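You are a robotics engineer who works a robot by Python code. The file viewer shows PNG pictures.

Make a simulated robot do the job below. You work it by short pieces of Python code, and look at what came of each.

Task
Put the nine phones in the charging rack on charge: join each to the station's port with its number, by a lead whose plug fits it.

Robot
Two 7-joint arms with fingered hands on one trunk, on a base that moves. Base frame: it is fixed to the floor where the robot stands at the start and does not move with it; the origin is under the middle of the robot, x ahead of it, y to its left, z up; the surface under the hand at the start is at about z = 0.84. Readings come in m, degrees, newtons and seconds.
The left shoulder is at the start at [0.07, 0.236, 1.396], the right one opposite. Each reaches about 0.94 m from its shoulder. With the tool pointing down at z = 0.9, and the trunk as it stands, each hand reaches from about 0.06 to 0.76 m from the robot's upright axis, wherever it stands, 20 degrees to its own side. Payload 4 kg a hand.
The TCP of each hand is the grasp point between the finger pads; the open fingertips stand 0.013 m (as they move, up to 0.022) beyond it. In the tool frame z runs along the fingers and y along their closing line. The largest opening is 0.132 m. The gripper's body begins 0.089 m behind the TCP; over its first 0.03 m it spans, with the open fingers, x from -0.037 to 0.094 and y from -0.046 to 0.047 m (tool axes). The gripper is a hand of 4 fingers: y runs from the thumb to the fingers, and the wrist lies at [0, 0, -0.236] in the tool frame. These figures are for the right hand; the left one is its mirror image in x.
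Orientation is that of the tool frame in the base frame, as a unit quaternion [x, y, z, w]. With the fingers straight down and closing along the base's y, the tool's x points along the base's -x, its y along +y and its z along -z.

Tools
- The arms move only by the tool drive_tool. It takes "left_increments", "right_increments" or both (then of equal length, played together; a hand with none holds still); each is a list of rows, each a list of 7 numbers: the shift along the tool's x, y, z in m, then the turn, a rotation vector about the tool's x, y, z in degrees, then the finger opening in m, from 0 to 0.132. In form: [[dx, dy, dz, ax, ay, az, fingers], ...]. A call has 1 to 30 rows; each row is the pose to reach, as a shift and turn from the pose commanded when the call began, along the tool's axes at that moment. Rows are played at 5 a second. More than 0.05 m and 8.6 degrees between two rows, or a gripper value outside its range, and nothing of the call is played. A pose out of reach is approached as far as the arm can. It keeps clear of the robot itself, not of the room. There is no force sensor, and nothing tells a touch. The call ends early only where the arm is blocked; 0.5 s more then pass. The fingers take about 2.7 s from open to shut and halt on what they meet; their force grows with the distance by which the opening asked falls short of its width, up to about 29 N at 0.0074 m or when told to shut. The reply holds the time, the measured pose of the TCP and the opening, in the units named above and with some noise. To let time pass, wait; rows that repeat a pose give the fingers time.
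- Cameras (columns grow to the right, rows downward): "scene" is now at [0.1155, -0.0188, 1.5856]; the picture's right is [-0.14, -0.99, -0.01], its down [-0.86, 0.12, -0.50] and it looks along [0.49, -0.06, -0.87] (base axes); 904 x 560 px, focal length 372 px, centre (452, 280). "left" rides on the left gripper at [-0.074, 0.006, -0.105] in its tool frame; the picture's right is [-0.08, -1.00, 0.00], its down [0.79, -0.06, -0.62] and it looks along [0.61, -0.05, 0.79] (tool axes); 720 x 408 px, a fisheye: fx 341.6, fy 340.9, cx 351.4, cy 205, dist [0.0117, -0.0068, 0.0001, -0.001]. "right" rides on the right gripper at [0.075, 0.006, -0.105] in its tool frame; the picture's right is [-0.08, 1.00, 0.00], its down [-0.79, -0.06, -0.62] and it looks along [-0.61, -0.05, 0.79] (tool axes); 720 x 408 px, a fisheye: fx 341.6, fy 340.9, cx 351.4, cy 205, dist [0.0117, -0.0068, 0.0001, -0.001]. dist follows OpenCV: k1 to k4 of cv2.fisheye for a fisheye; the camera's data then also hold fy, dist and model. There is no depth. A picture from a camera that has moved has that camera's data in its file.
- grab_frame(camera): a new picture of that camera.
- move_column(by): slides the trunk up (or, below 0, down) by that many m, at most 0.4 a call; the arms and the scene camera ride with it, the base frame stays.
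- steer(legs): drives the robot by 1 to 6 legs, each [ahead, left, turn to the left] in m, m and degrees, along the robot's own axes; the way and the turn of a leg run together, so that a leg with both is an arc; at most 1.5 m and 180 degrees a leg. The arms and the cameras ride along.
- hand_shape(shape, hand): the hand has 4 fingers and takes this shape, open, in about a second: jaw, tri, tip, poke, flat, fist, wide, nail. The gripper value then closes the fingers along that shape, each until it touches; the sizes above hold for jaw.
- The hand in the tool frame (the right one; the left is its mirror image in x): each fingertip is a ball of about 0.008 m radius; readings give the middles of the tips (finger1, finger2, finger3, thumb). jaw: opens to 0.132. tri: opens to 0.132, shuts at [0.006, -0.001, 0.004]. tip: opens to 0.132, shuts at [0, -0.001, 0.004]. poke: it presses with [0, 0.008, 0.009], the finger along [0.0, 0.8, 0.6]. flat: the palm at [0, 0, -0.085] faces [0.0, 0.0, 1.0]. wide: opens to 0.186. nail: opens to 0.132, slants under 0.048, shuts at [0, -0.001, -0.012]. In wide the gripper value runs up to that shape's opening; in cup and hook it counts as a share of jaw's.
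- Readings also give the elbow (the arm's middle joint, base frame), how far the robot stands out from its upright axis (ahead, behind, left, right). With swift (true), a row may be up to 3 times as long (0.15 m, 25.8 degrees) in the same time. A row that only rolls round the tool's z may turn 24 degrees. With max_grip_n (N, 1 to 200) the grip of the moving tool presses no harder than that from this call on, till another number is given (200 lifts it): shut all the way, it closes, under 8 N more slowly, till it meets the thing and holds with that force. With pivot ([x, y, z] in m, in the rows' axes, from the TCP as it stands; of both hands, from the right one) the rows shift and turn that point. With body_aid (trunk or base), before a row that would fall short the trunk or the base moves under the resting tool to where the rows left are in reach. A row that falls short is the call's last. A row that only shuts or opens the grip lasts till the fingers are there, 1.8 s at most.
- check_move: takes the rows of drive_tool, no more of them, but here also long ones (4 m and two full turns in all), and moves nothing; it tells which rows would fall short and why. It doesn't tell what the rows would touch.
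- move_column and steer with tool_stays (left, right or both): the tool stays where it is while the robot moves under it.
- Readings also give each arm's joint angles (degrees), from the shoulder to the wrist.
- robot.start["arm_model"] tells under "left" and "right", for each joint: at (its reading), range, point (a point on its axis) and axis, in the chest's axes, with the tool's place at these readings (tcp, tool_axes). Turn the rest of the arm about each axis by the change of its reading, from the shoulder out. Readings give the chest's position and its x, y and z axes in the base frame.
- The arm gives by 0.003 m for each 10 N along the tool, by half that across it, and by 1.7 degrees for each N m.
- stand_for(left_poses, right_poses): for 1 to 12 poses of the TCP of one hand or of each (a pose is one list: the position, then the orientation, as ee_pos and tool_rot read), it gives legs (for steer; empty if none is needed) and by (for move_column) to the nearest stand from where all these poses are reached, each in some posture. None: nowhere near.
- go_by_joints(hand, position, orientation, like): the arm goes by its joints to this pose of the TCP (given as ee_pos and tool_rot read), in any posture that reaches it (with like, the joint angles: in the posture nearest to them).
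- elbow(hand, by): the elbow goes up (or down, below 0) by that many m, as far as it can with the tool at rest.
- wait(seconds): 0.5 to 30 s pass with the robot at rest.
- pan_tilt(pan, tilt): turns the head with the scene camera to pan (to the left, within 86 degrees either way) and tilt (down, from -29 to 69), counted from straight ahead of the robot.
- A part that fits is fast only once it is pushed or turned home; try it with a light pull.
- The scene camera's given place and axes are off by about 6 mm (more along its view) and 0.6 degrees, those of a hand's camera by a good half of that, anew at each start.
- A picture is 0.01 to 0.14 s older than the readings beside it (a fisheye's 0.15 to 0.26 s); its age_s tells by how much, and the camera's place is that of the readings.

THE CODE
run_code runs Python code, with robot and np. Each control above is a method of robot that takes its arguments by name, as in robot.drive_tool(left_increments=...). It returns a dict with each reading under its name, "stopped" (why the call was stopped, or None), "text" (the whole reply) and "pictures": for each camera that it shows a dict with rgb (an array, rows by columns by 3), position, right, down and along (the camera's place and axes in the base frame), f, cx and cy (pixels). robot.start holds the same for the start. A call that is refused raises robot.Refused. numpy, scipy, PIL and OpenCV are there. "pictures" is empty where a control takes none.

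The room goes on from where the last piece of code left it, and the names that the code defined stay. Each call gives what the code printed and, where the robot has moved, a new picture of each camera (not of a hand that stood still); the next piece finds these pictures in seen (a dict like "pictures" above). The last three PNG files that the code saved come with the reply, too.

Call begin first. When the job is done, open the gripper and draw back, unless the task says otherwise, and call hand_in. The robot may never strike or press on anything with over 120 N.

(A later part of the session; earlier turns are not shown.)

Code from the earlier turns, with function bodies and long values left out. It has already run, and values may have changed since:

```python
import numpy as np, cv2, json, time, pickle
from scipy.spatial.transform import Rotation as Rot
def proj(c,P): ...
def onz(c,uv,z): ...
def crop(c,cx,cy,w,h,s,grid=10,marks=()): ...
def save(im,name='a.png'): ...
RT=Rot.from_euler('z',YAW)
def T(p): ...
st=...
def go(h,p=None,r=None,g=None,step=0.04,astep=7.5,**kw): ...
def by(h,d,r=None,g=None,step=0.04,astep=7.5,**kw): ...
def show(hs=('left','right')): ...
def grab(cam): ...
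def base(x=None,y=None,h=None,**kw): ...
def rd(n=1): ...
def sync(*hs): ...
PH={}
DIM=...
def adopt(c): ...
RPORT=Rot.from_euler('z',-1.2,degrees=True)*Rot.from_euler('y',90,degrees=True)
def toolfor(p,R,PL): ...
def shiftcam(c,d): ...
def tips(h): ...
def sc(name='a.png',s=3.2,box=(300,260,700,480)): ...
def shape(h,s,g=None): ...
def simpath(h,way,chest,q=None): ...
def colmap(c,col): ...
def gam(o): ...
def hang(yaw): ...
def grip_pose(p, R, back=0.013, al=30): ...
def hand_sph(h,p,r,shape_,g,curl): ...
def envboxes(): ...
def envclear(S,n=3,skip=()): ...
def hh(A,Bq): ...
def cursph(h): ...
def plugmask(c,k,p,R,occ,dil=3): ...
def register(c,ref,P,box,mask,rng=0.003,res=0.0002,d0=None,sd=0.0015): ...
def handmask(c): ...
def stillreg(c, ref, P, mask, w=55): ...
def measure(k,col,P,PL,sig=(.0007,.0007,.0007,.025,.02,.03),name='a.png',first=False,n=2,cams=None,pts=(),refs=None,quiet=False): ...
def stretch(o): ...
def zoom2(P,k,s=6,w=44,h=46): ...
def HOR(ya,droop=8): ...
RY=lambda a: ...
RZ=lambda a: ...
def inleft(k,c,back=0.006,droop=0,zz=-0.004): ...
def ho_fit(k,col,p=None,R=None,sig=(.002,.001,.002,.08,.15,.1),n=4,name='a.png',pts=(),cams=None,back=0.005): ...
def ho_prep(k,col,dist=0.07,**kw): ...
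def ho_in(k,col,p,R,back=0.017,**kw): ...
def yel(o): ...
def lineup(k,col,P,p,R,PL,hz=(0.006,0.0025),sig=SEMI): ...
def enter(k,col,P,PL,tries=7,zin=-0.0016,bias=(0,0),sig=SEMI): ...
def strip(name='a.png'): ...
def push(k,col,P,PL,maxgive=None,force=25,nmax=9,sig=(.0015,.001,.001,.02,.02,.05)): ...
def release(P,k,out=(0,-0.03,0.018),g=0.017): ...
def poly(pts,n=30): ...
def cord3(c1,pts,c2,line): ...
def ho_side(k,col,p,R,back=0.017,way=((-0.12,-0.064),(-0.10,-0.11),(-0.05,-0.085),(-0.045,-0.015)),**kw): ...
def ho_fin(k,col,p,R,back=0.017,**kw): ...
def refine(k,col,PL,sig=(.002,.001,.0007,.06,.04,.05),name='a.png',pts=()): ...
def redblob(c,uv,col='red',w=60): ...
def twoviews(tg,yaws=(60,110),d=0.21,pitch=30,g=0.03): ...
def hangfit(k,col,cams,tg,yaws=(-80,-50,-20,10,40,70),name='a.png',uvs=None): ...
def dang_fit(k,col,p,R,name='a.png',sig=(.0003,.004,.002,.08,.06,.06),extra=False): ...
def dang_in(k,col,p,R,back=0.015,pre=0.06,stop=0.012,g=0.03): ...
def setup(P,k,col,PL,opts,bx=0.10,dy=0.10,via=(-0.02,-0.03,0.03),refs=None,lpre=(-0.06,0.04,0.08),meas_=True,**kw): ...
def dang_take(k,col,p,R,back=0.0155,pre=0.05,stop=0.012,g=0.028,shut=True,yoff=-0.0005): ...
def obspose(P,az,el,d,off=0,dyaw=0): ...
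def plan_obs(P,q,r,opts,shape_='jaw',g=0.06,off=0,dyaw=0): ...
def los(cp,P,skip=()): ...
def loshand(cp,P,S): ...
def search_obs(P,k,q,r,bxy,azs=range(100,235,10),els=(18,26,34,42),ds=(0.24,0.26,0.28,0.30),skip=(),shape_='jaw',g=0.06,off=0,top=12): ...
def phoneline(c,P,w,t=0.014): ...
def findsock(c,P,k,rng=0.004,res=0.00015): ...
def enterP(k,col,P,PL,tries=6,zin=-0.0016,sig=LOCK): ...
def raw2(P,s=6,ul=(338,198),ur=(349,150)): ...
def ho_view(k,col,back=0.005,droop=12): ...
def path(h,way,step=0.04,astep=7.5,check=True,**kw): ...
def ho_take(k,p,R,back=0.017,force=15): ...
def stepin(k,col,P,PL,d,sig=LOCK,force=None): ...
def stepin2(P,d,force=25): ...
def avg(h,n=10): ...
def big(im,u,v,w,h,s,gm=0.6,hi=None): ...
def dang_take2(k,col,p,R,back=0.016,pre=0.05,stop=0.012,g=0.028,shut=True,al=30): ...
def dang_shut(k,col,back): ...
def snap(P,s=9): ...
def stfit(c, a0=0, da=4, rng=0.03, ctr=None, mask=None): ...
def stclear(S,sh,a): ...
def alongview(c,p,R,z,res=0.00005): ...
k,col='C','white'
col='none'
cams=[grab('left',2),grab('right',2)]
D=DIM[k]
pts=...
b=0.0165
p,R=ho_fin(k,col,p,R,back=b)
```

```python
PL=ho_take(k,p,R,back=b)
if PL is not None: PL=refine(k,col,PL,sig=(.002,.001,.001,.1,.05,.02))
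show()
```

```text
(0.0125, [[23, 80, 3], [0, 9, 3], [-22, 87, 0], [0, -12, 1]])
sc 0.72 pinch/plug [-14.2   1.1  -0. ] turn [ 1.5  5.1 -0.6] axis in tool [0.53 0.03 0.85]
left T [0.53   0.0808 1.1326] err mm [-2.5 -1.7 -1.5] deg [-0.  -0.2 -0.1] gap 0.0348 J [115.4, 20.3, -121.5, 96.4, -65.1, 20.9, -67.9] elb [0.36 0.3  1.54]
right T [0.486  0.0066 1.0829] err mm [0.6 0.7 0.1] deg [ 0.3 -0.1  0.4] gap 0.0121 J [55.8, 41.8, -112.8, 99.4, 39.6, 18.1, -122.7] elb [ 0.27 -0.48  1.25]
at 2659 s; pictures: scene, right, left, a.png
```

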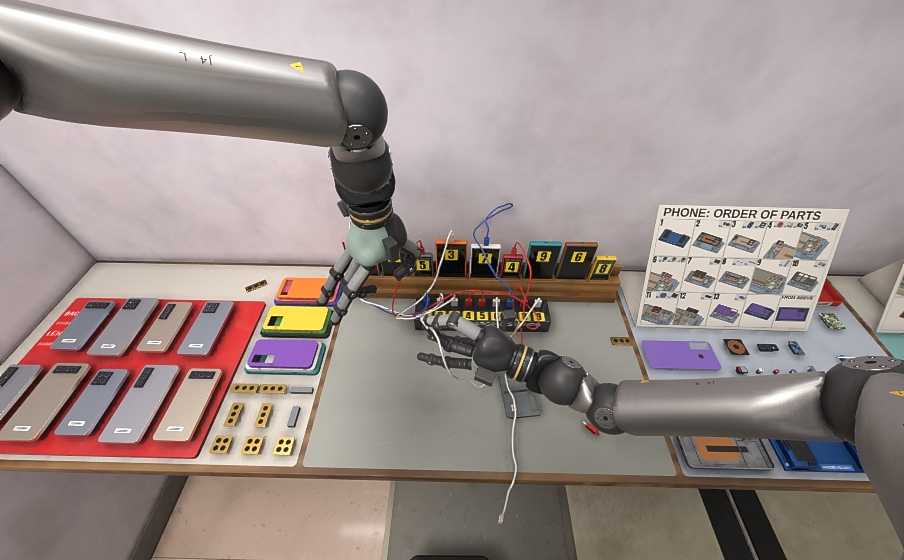

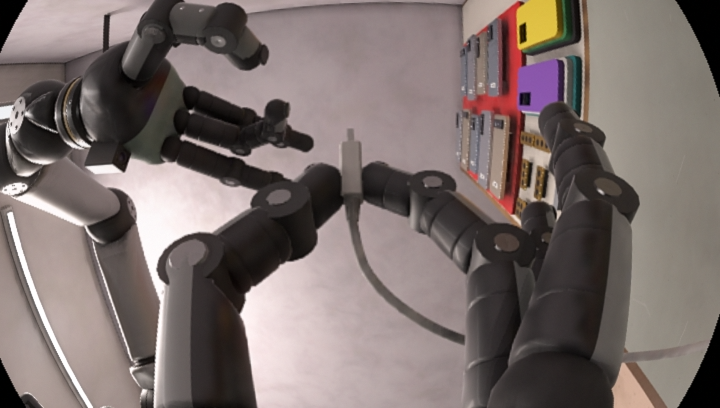

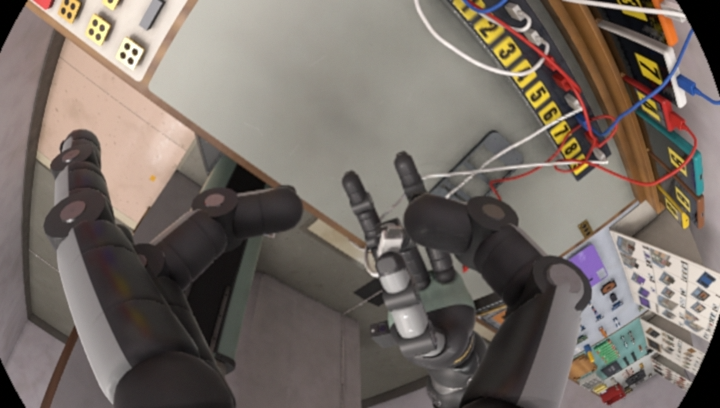

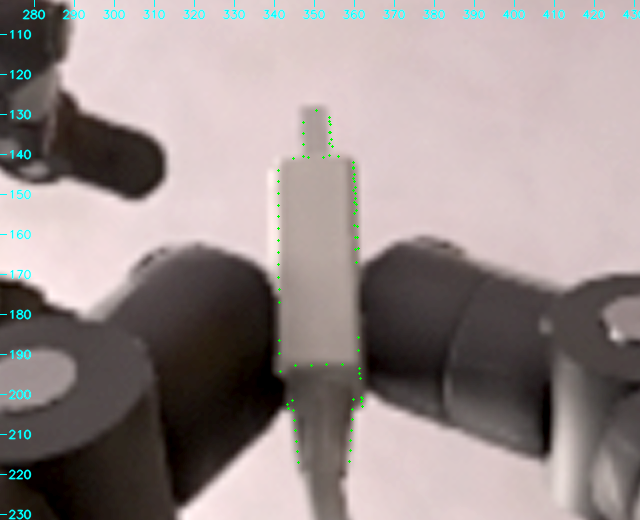

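```python
P=PH[9]; st.Rt=RPORT; q,r=toolfor(P+[0,0,DIM[k]['l']+0.015],st.Rt,PL); print(q)
print(envclear(hand_sph('right',q-[0,0,0.015+DIM[k]['l']],r,'tip',0.016,None),3,('ph9',)))
st.cords.pop(8,None)
for n_ in (4,7):
    C=(st.cords[n_],np.full(len(st.cords[n_]),0.0015)); print(n_,[hh(hand_sph('right',q+[0,0,dz],r,'tip',0.003,1),C) for dz in (0.03,0,-0.022)])
search_obs(P,k,q,r,(0.14,P[1]+0.07),azs=range(135,170,5),els=(25,31,37),skip=('ph9',))
```

```text
[ 0.7627 -0.2549  1.0666]
[(41, 'ph6'), (58, 'wall'), (61, 'plug_ph4')]
4 [78, 54, 37]
7 [111, 117, 118]
az el d hands env los_hand los_env cord los_cord sin ik
(135, 25, 0.26, 19, 52, 6, 54, 50, 31, np.float64(0.75), (0.0, 30))
(135, 31, 0.26, 20, 58, 4, 54, 52, 37, np.float64(0.75), (0.0, 27))
(135, 37, 0.26, 19, 65, 3, 53, 55, 41, np.float64(0.75), (0.0, 25))
(140, 25, 0.26, 15, 62, 5, 53, 62, 33, np.float64(0.81), (0.0, 29))
(140, 31, 0.26, 16, 66, 4, 53, 63, 38, np.float64(0.81), (0.0, 26))
(145, 25, 0.28, 31, 86, 5, 53, 87, 34, np.float64(0.86), (0.0, 25))
(145, 31, 0.28, 32, 89, 3, 53, 87, 39, np.float64(0.86), (0.0, 25))
(150, 25, 0.28, 27, 96, 5, 52, 89, 36, np.float64(0.9), (0.0, 24))
(150, 31, 0.28, 30, 99, 3, 52, 96, 41, np.float64(0.9), (0.0, 24))
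(155, 25, 0.28, 24, 106, 4, 51, 88, 38, np.float64(0.93), (0.0, 23))
(155, 31, 0.28, 28, 108, 3, 51, 95, 43, np.float64(0.93), (0.0, 23))
at 2659 s; pictures: none, as the robot has not moved
```

```python
pl,rl=obspose(P+[0,0,0.012],144,27,0.275); sync(); print(pl)
by('left',[0,0.02,0.05]); go('right',[0.57,P[1]-0.01,1.13],r,step=0.025,astep=6)
go('left',[0.57,-0.02,1.20],rl,step=0.03); shape('left','jaw',0.06)
print(base(0.14,P[1]+0.07,0,tool_stays='both')); sync()
path('right',[(q+[-0.06,0,0.06],r,None),(q+[-0.005,0,0.03],r,None)],step=0.015); cS=sc('b.png',s=4,box=(350,200,650,430))
go('right',q,r,step=0.01)
path('left',[(pl+[-0.05,0.05,0.06],rl,None),(pl,rl,None)],step=0.02); adopt(look('right'))
rd(); cams=[grab(h,2) for h in ('left','right')]
save(np.hstack([stretch(crop(cc,*proj(cc,P+[0,0,0.010]),w,w,600/w,10)) for cc,w in zip(cams,(70,100))]),'a.png'); show()
```

```text
[ 0.6581 -0.1703  1.1001]
[ 0.1409 -0.183   0.1   ]
left T [ 0.6561 -0.1719  1.1007] err mm [-2.  -1.6  0.6] deg [-0.1 -0.1  0.2] gap 0.0599 J [98.0, 27.1, -104.7, 117.1, -61.3, -18.8, 50.8] elb [0.53 0.18 1.46]
right T [ 0.7618 -0.2551  1.0686] err mm [-0.  -0.6  0.4] deg [ 0.1 -0.  -0. ] gap 0.012 J [91.2, 32.4, -106.7, 80.9, -47.6, 22.0, -34.9] elb [ 0.52 -0.58  1.41]
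at 2685 s; pictures: scene, right, left, b.png, a.png
```

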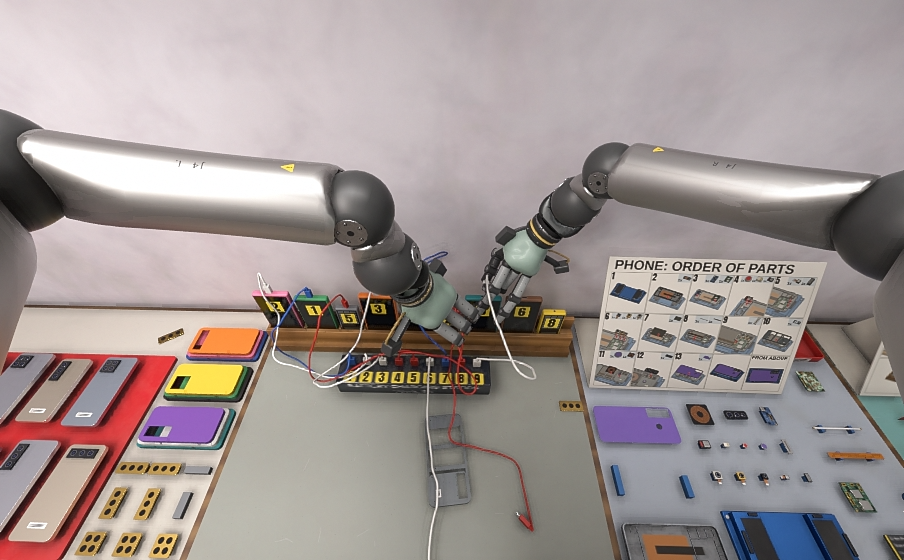

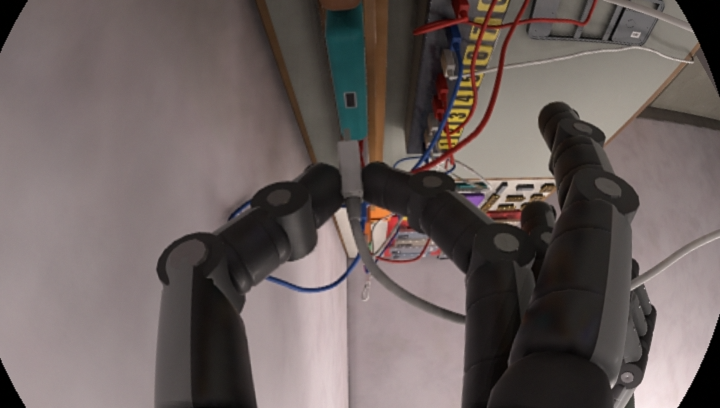

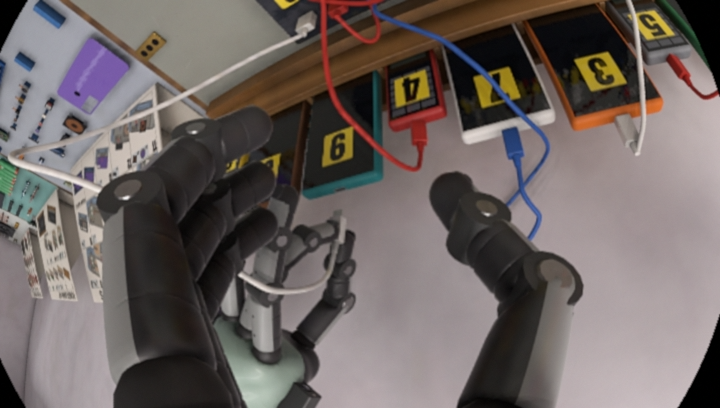

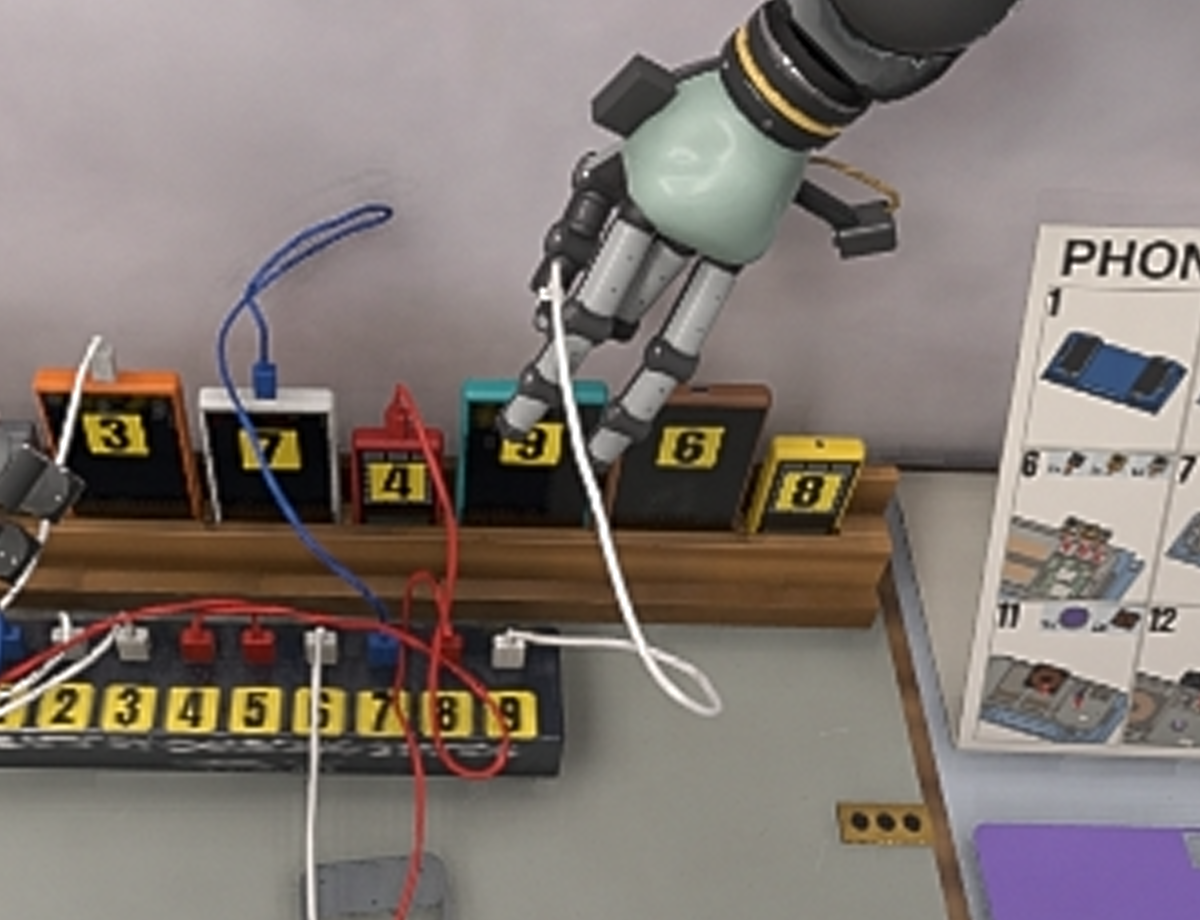

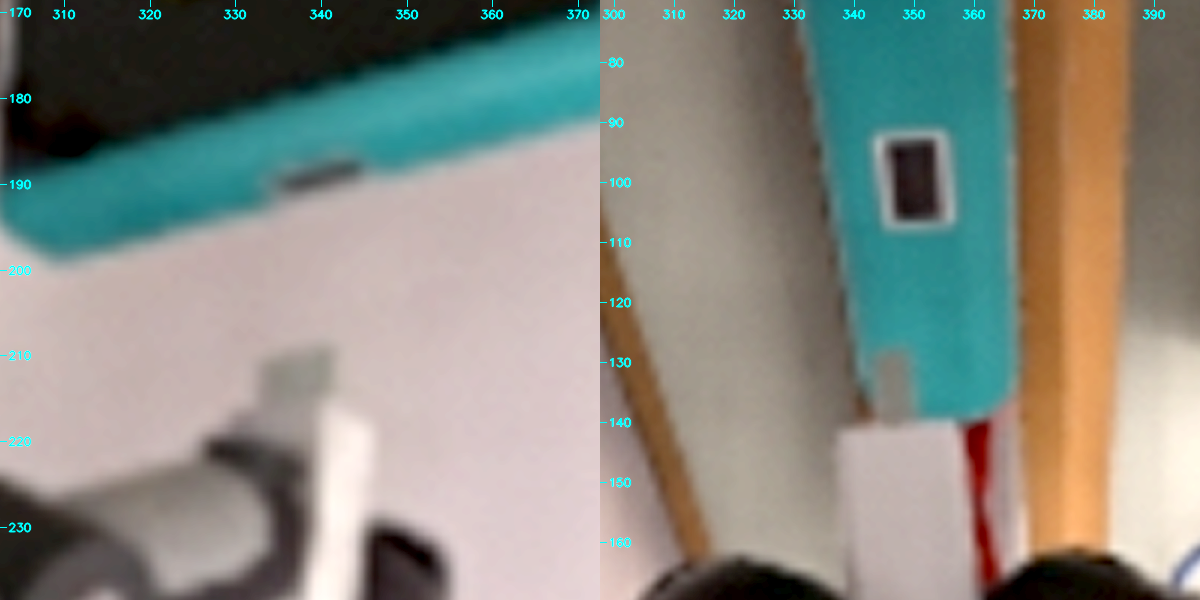

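```python
st.sockuv={'right':(350.2,99.7),'left':(339.8,189.2)}
p,R,PL=measure(k,col,P,PL,sig=(.0015,.002,.001,.10,.05,.08),first=True,n=4,cams=cams); st.sockuv={}
Q=np.array([onz(st.cr,np.array(uv),P[2]) for uv in [(343.8,92.3),(355.2,91.6),(356.4,107.2),(345.3,107.8)]])
for a_,b_ in ((0,3),(1,2)): d=Q[b_]-Q[a_]; print(np.degrees(np.arctan2(d[1],d[0]))-90,np.linalg.norm(d))
```

```text
l 0.99 [ 4.8 -4.7] r 0.99 [1.1 0.9]  | sc 1.21 tip [ 1.1 -1.9 19.1] rot [ 1.3 -3.7 -0.5] pinch/plug [-13.8   2.3  -0.1] give [-0.  -0.6  0.4]
-2.2523794387603715 0.011147481578176306
-1.3388392956569106 0.011178923236516841
at 2685 s; pictures: a.png
```

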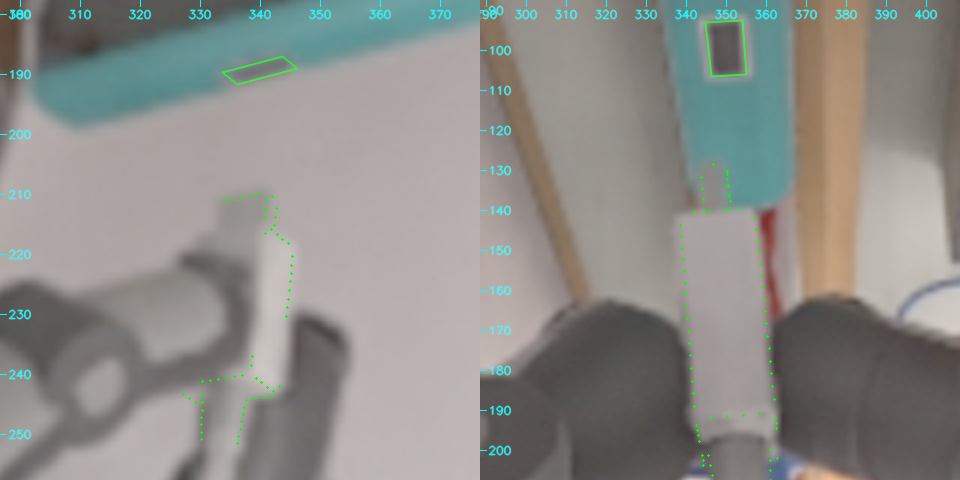

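```python
p,R,PL=lineup(k,col,P,p,R,PL,hz=(0.008,0.003)); st.ims=[]; snap(P,8); strip('b.png'); save(gam(st.ov),'a.png')
```

```text
du [-0.  -0.1] l 1.00 [ 4.9 -4.8] r 0.93 [-0.1  1.9]  | sc 1.24 tip [ 0.3 -0.1  7.4] rot [-2.3  0.1  0. ] pinch/plug [-13.8   2.1  -0.2] give [ 1.8  1.1 -1.4]
du [-0.1 -0.1] l 0.99 [ 4.9 -4.6] r 0.88 [1.1 1.7]  | sc 1.31 tip [-0.2 -0.3  3.1] rot [-1.   0.3 -0.1] pinch/plug [-14.1   2.   -0.2] give [-0.2 -0.2 -0.8]
give [-0.1 -0.1 -0.7] z 1052.1
at 2688 s; pictures: scene, right, b.png, a.png
```

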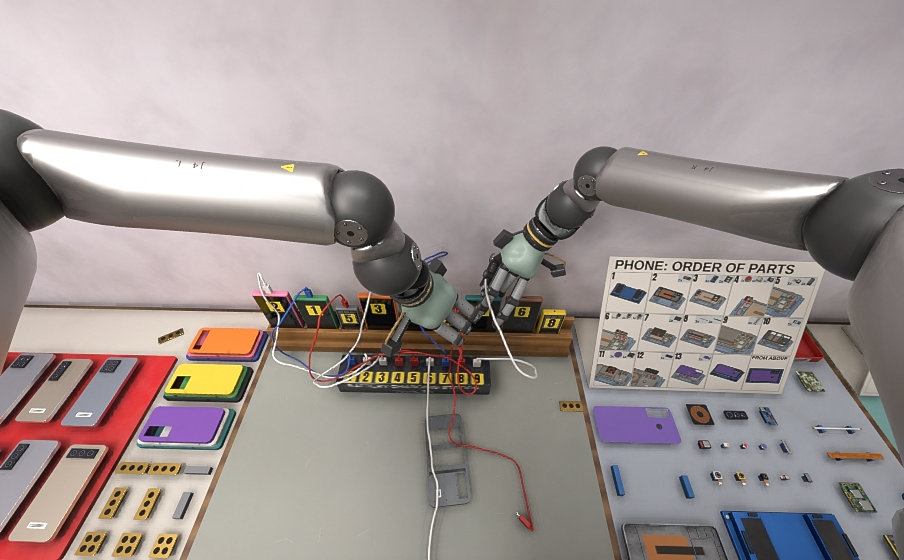

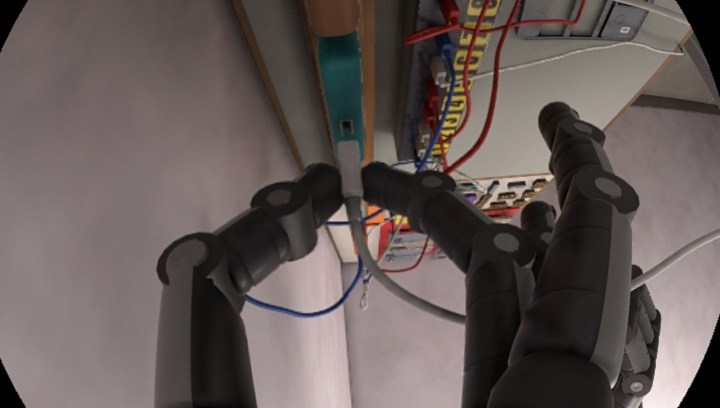

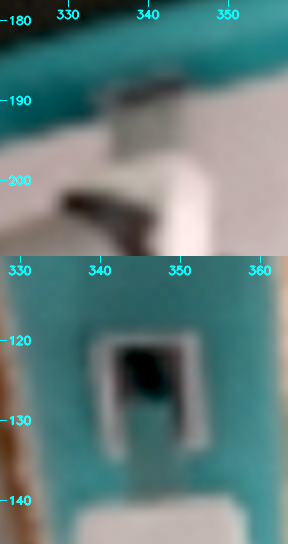

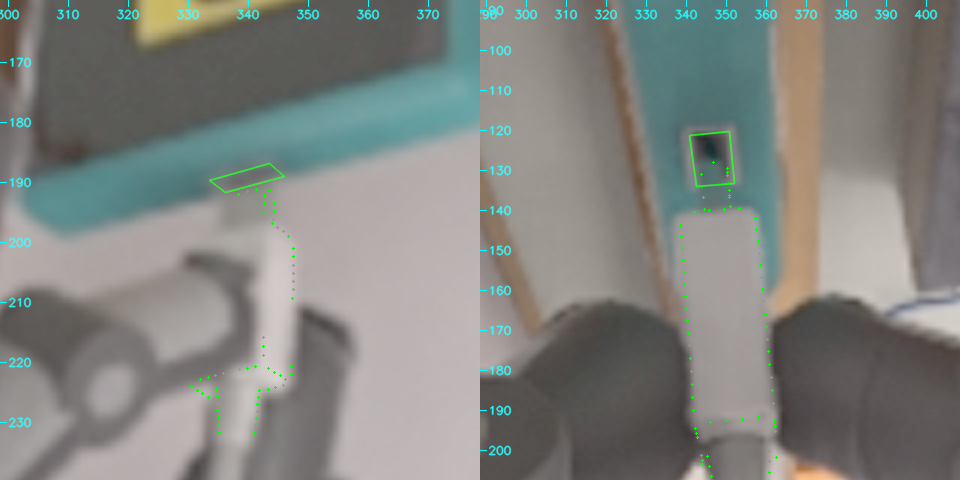

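```python
by('right',[0,0.0002,-0.0022]); snap(P,8)
by('right',[0,0,-0.0015]); snap(P,8)
strip('b.png')
```

```text
give [ 1.6 -0.8 -1.3] z 1049.3
give [ 1.6  0.  -0.6] z 1048.5
at 2690 s; pictures: scene, right, b.png
```

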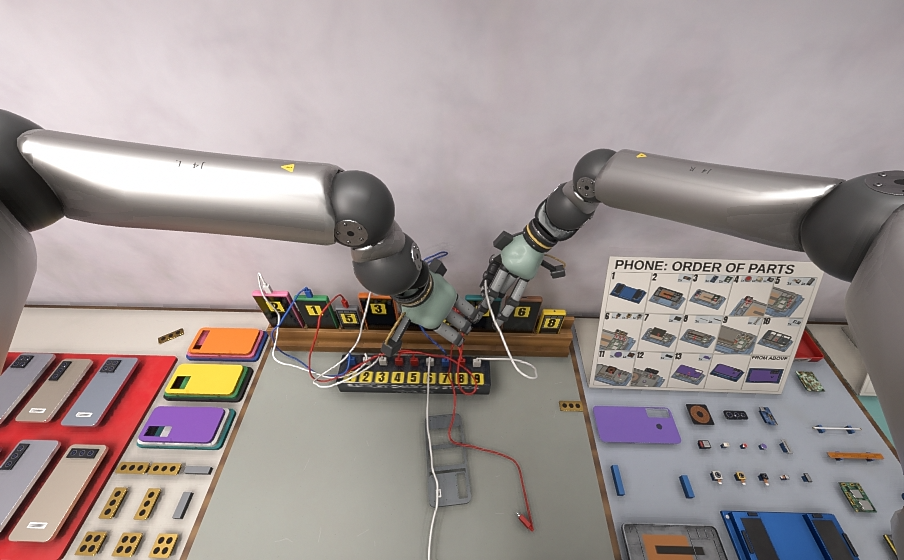

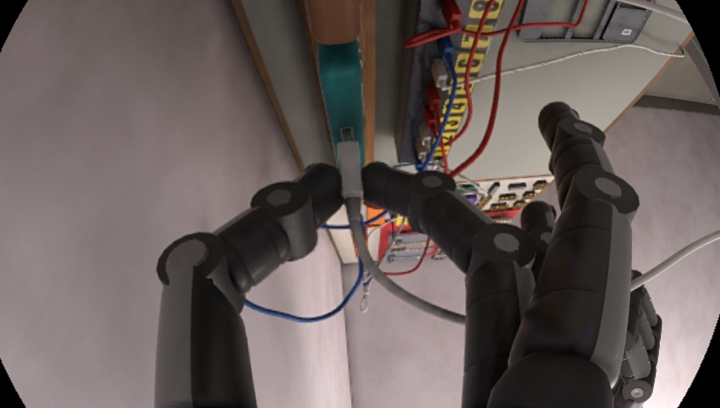

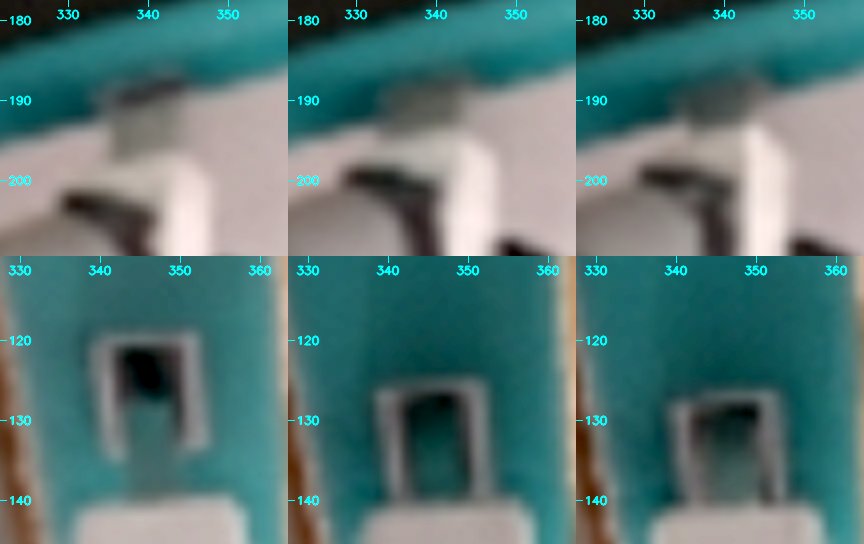

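```python
st.ims=st.ims[-1:]
for i in range(3): by('right',[0,0,-0.0015],max_grip_n=25); snap(P,8)
strip('b.png')
```

```text
give [0.7 1.7 0.1] z 1047.7
give [1.5 0.2 1.6] z 1047.7
give [ 2.2 -1.4  1.5] z 1046.1
at 2693 s; pictures: scene, b.png
```

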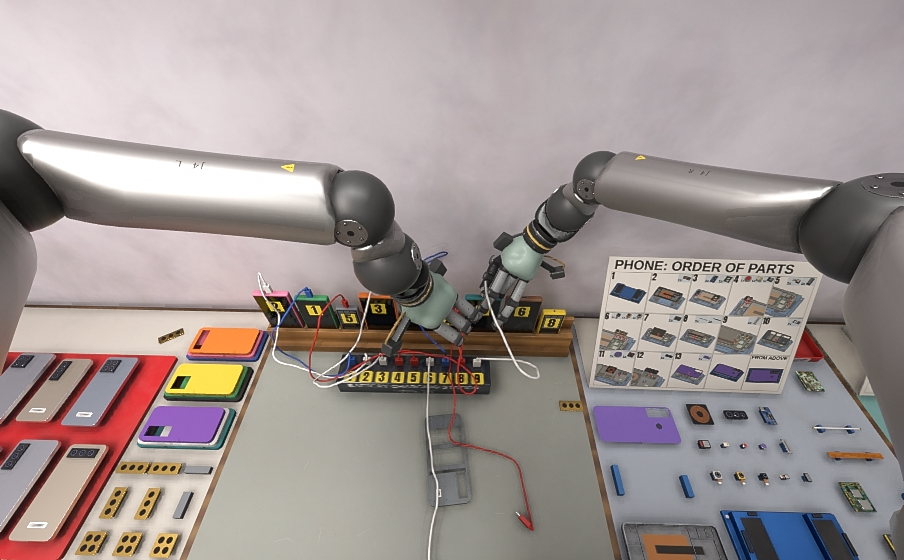

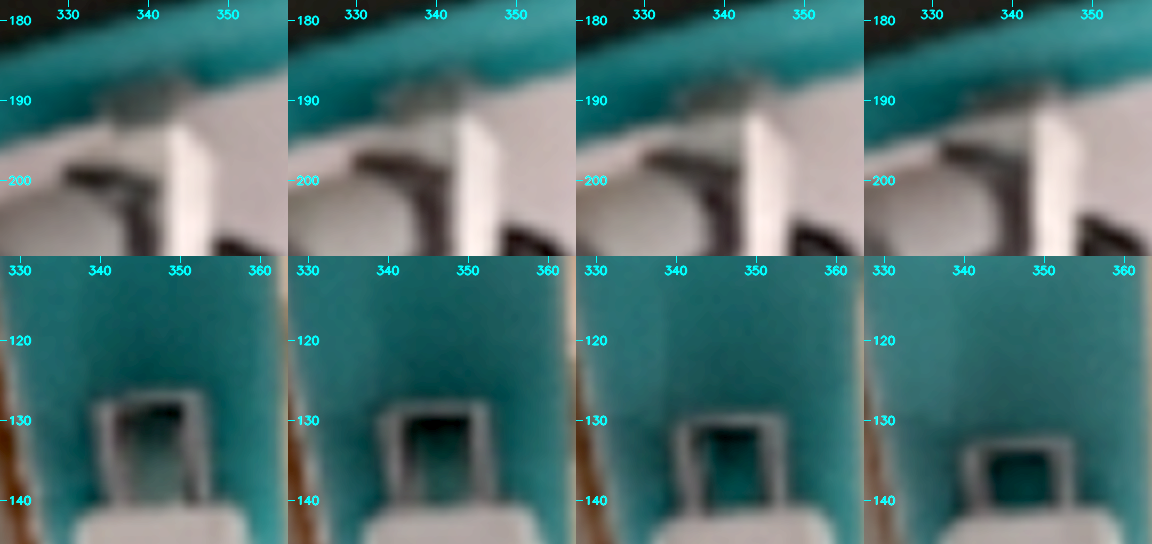

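```python
st.ims=st.ims[-1:]
for i in range(4): by('right',[-0.0002,0,-0.0015],max_grip_n=25); snap(P,8)
strip('b.png')
```

```text
give [2.  0.3 2.4] z 1045.5
give [ 2.9 -0.7  4.1] z 1045.7
give [1.3 1.5 3. ] z 1043.1
give [ 2.  -0.2  3.2] z 1041.8
at 2697 s; pictures: scene, right, b.png
```

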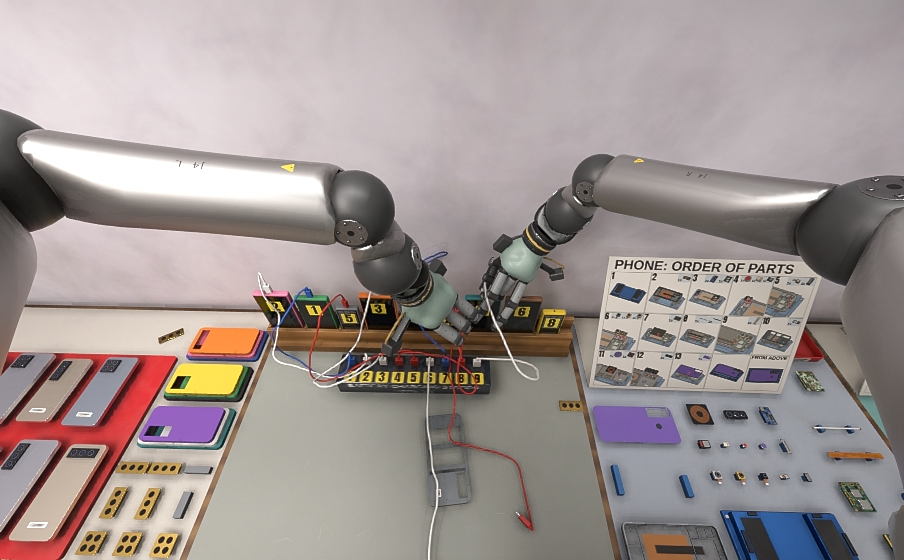

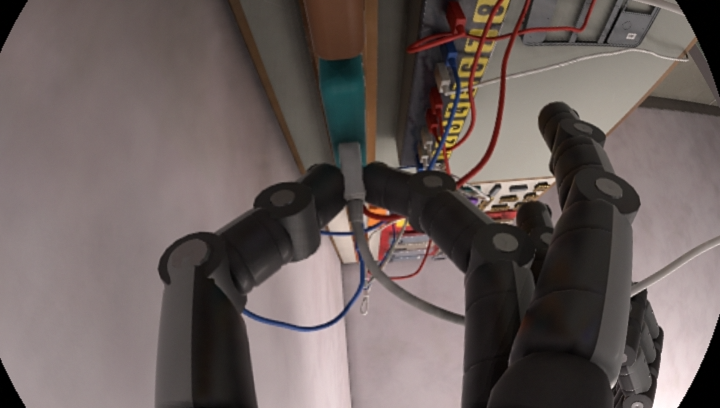

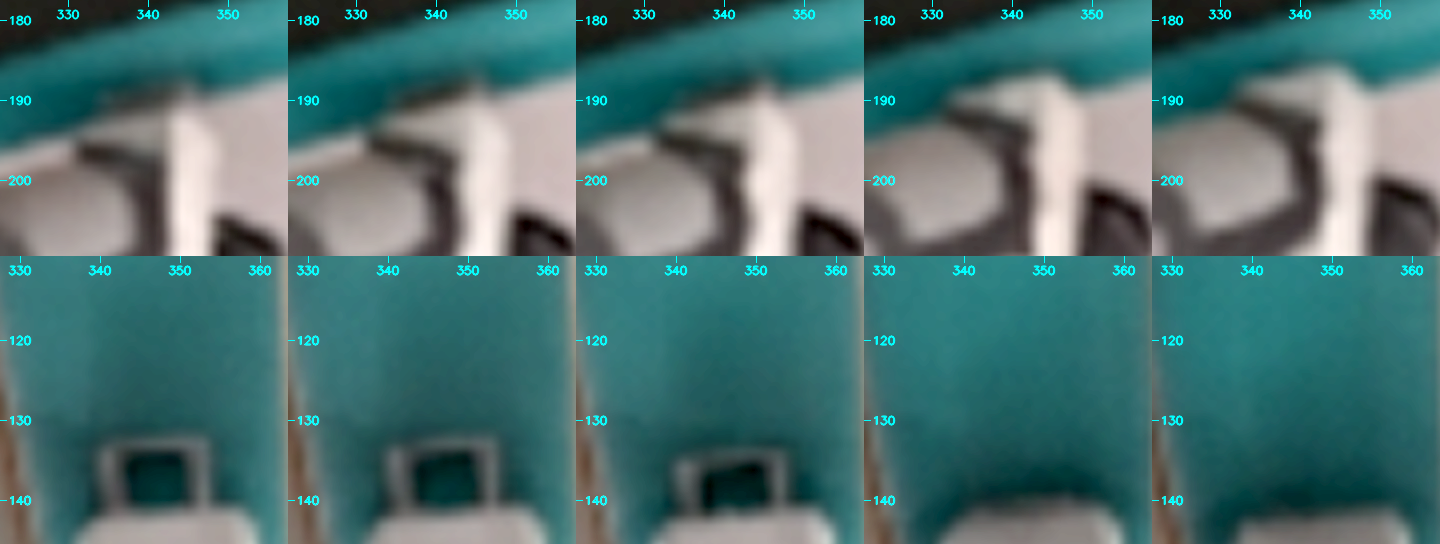

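```python
for i in range(2): by('right',[0,0,-0.0013],max_grip_n=25); snap(P,8)
release(P,k,out=(0,-0.018,0.028)); sc('a.png',s=4,box=(380,200,680,430)); c=look('left')
```

```text
give [ 1.8 -0.3  4.4] z 1041.7
give [2.2 0.1 5.5] z 1041.5
at 2704 s; pictures: scene, right, b.png, a.png
```

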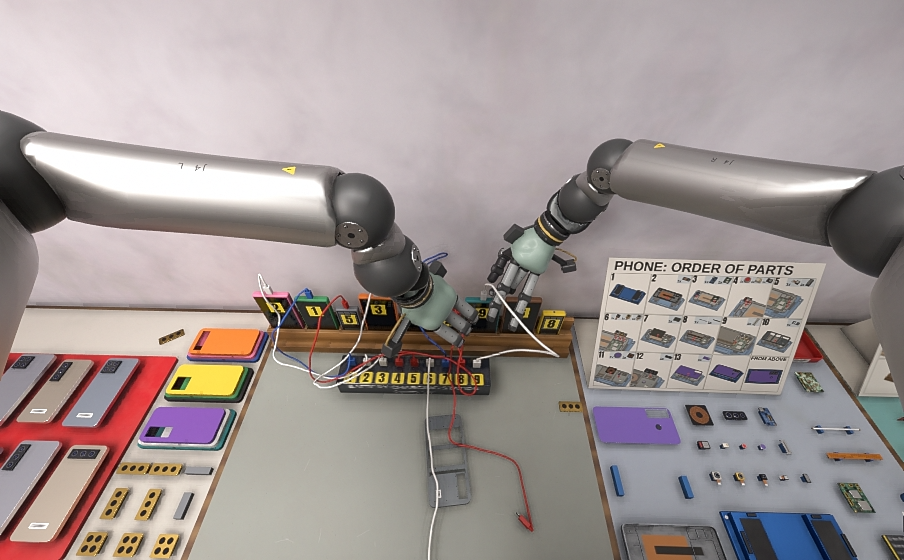

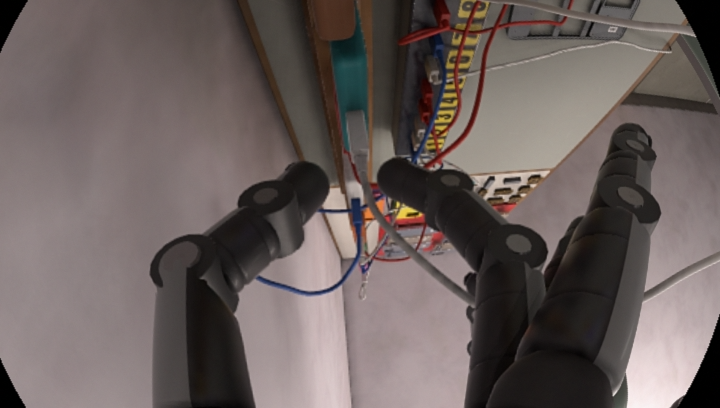

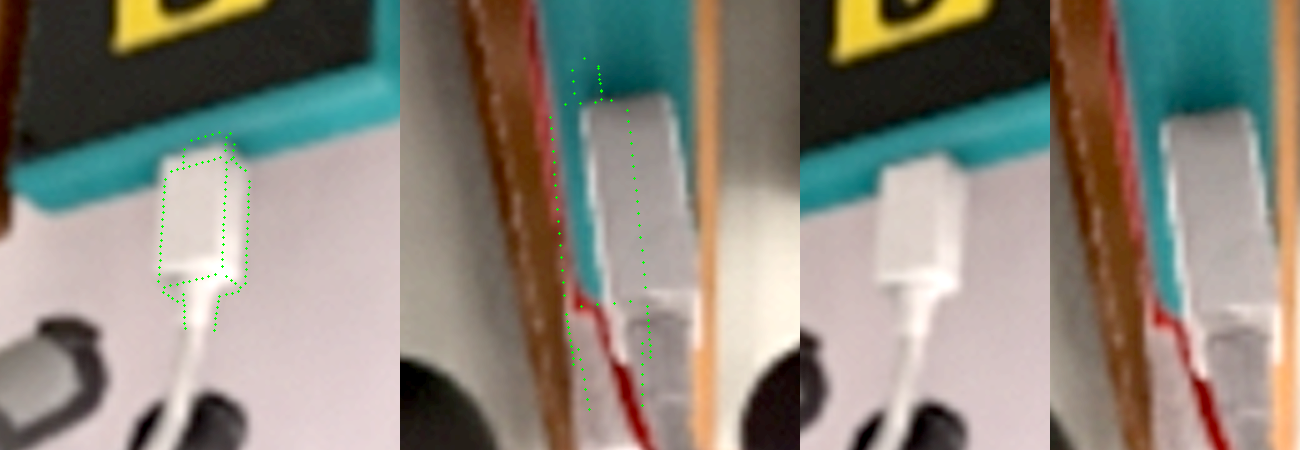

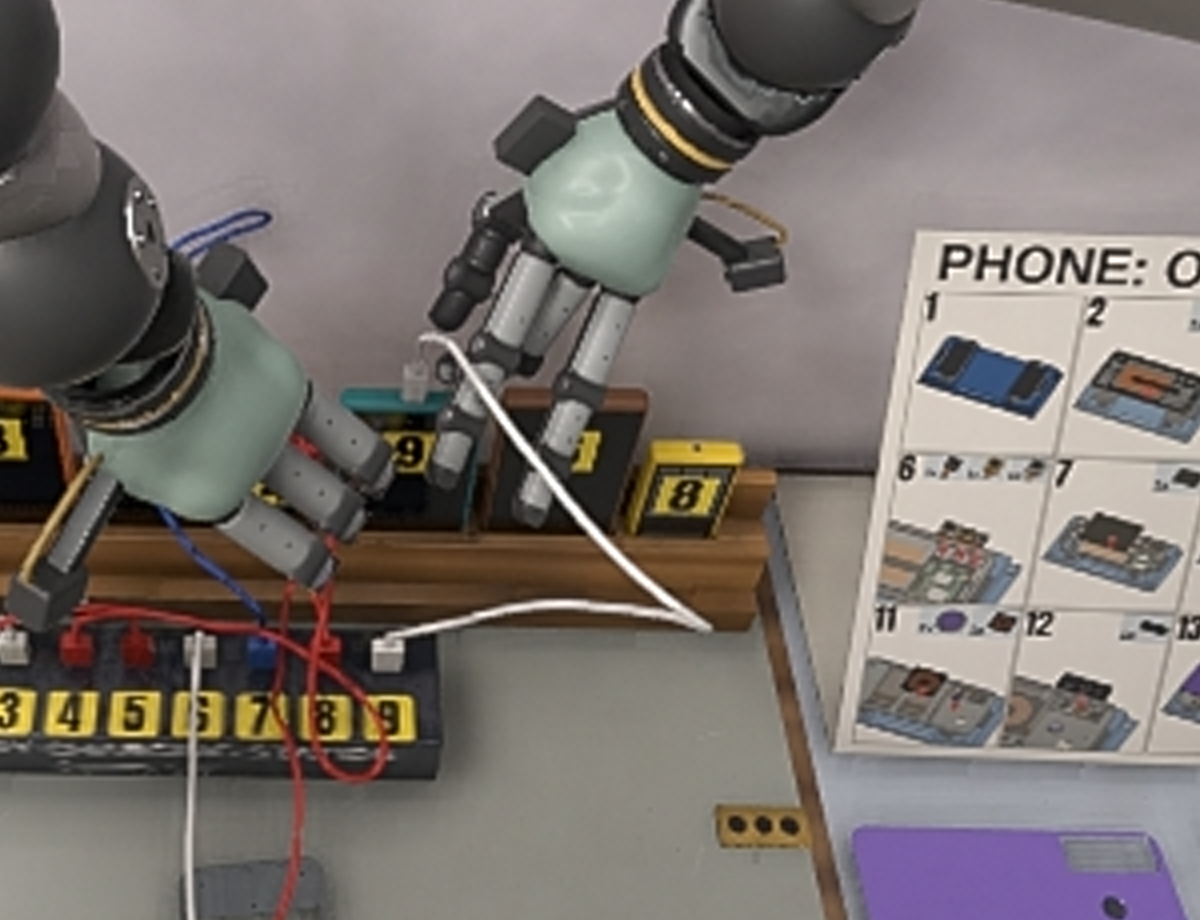

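```python
st.ph.add(9); ims=[]
for d in ([0.012,-0.012,0.025],[0.012,-0.012,0.025]):
    by('right',d,step=0.008); cS=grab('scene'); ims.append(crop(cS,510,300,160,200,3.5,0))
print(envclear(cursph('right'),2)); c=look('left'); save(np.hstack(ims),'a.png'); save(c['rgb'],'b.png')
```

```text
[(32, 'wall'), (52, 'plug_ph9')]
at 2706 s; pictures: scene, right, a.png, b.png
```

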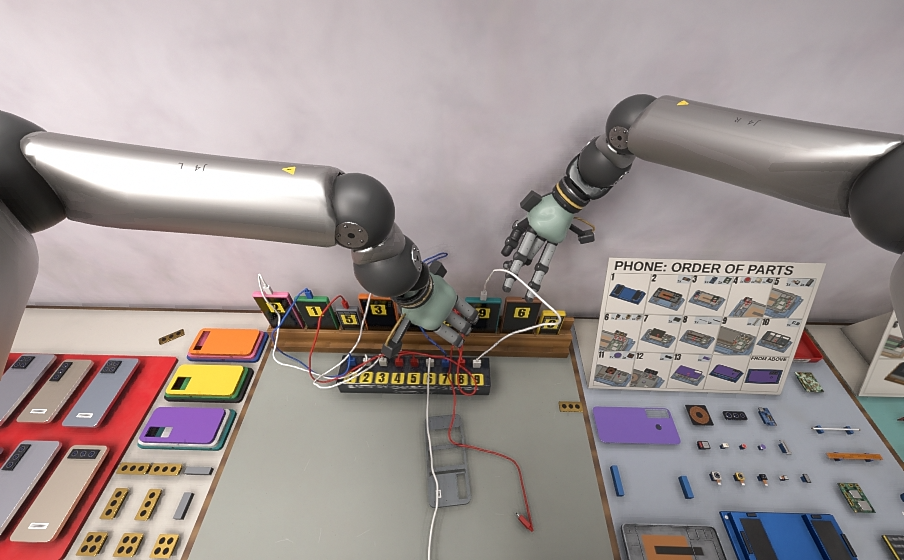

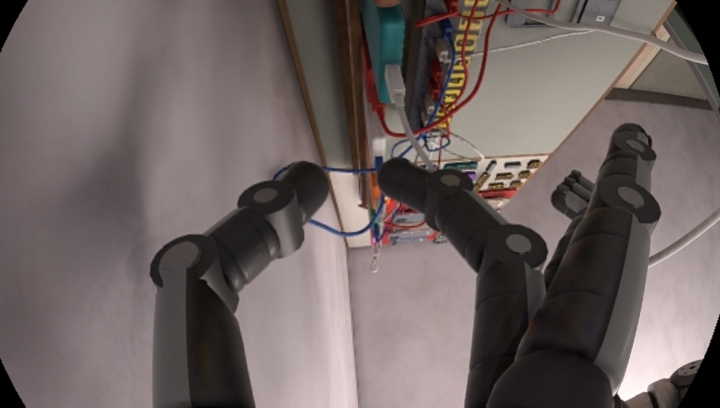

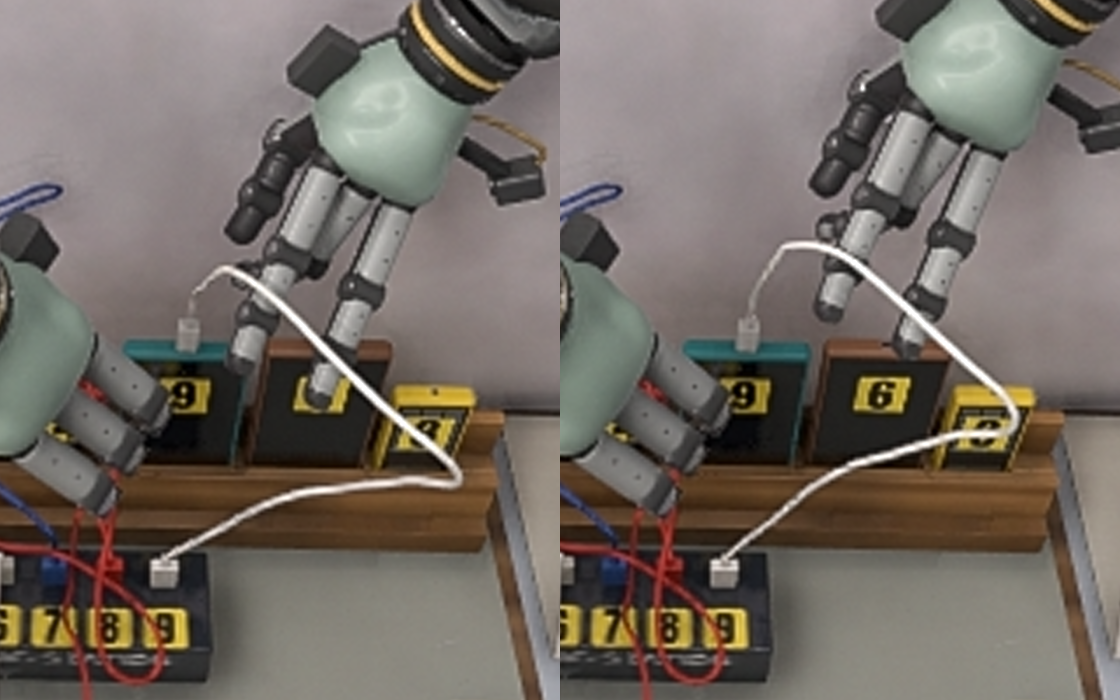

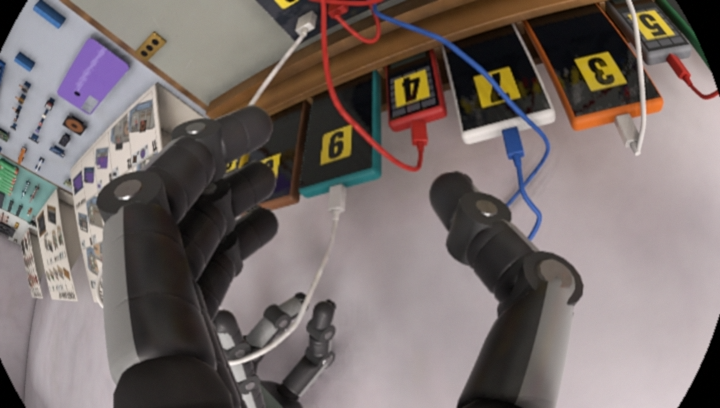

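```python
r2=RT*Rot.from_euler('y',-30,degrees=True)*RT.inv()*st.cmd['right'][1]; pr=T(st.cmd['right'][0])
print(envclear(hand_sph('right',pr+[0,0,0.01],r2,'tip',0.017,None),2))
by('right',[0,0,0.01],r2,astep=4); ims=[]; cS=grab('scene'); ims.append(crop(cS,510,300,160,200,3.5,0))
by('right',[0.004,-0.008,0.03],step=0.008); cS=grab('scene'); ims.append(crop(cS,510,300,160,200,3.5,0)); save(np.hstack(ims),'a.png')
```

```text
[(53, 'ph6'), (54, 'plug_ph9')]
at 2710 s; pictures: scene, right, a.png
```

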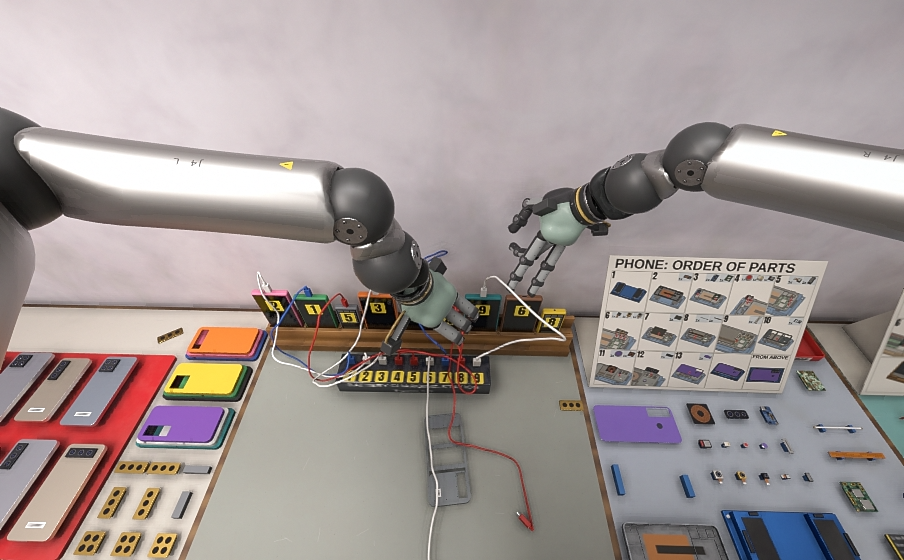

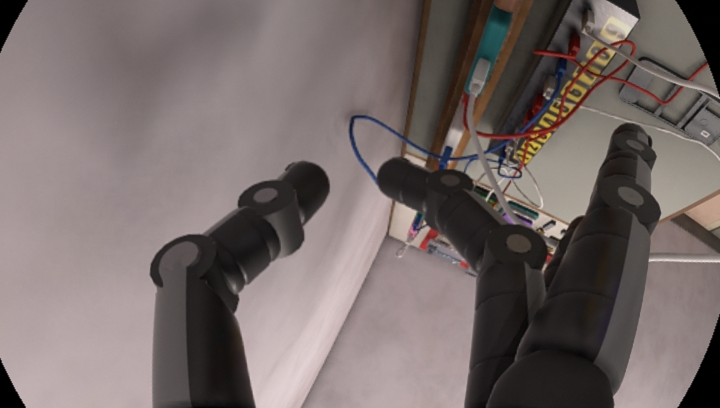

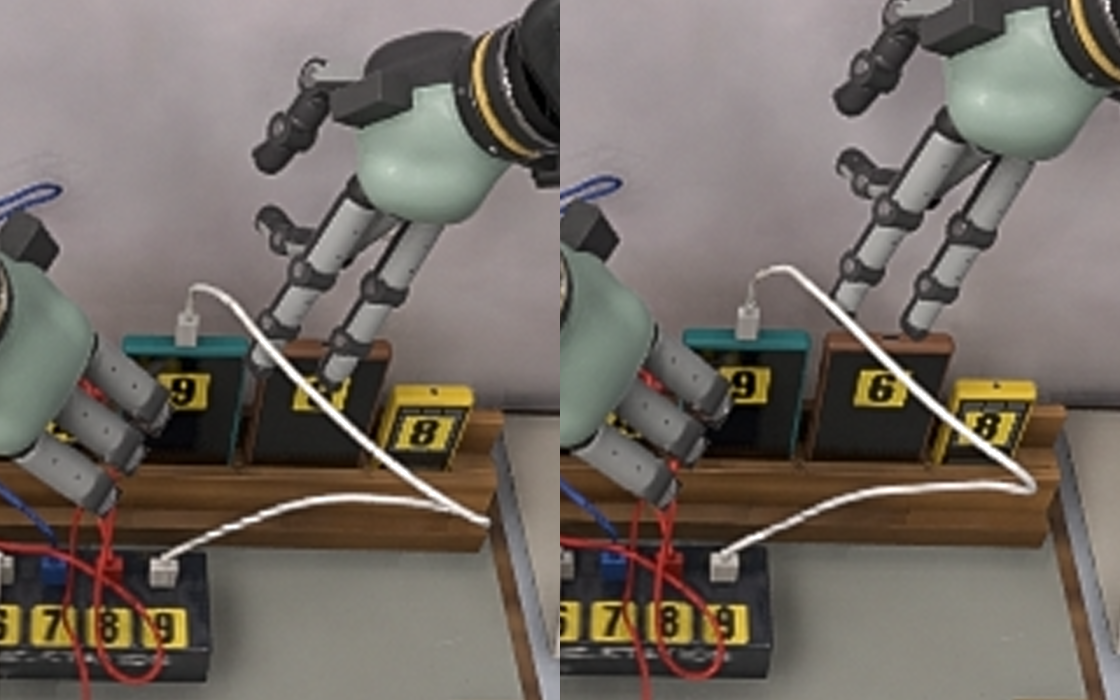

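```python
ims=[]
for d in ([0.006,-0.008,0.02],[0.004,-0.012,0.025]):
    by('right',d,step=0.008); cS=grab('scene'); ims.append(crop(cS,510,300,160,200,3.5,0))
save(np.hstack(ims),'a.png'); print(envclear(cursph('right'),2))
```

```text
[(45, 'wall'), (111, 'poster')]
at 2712 s; pictures: scene, right, a.png
```

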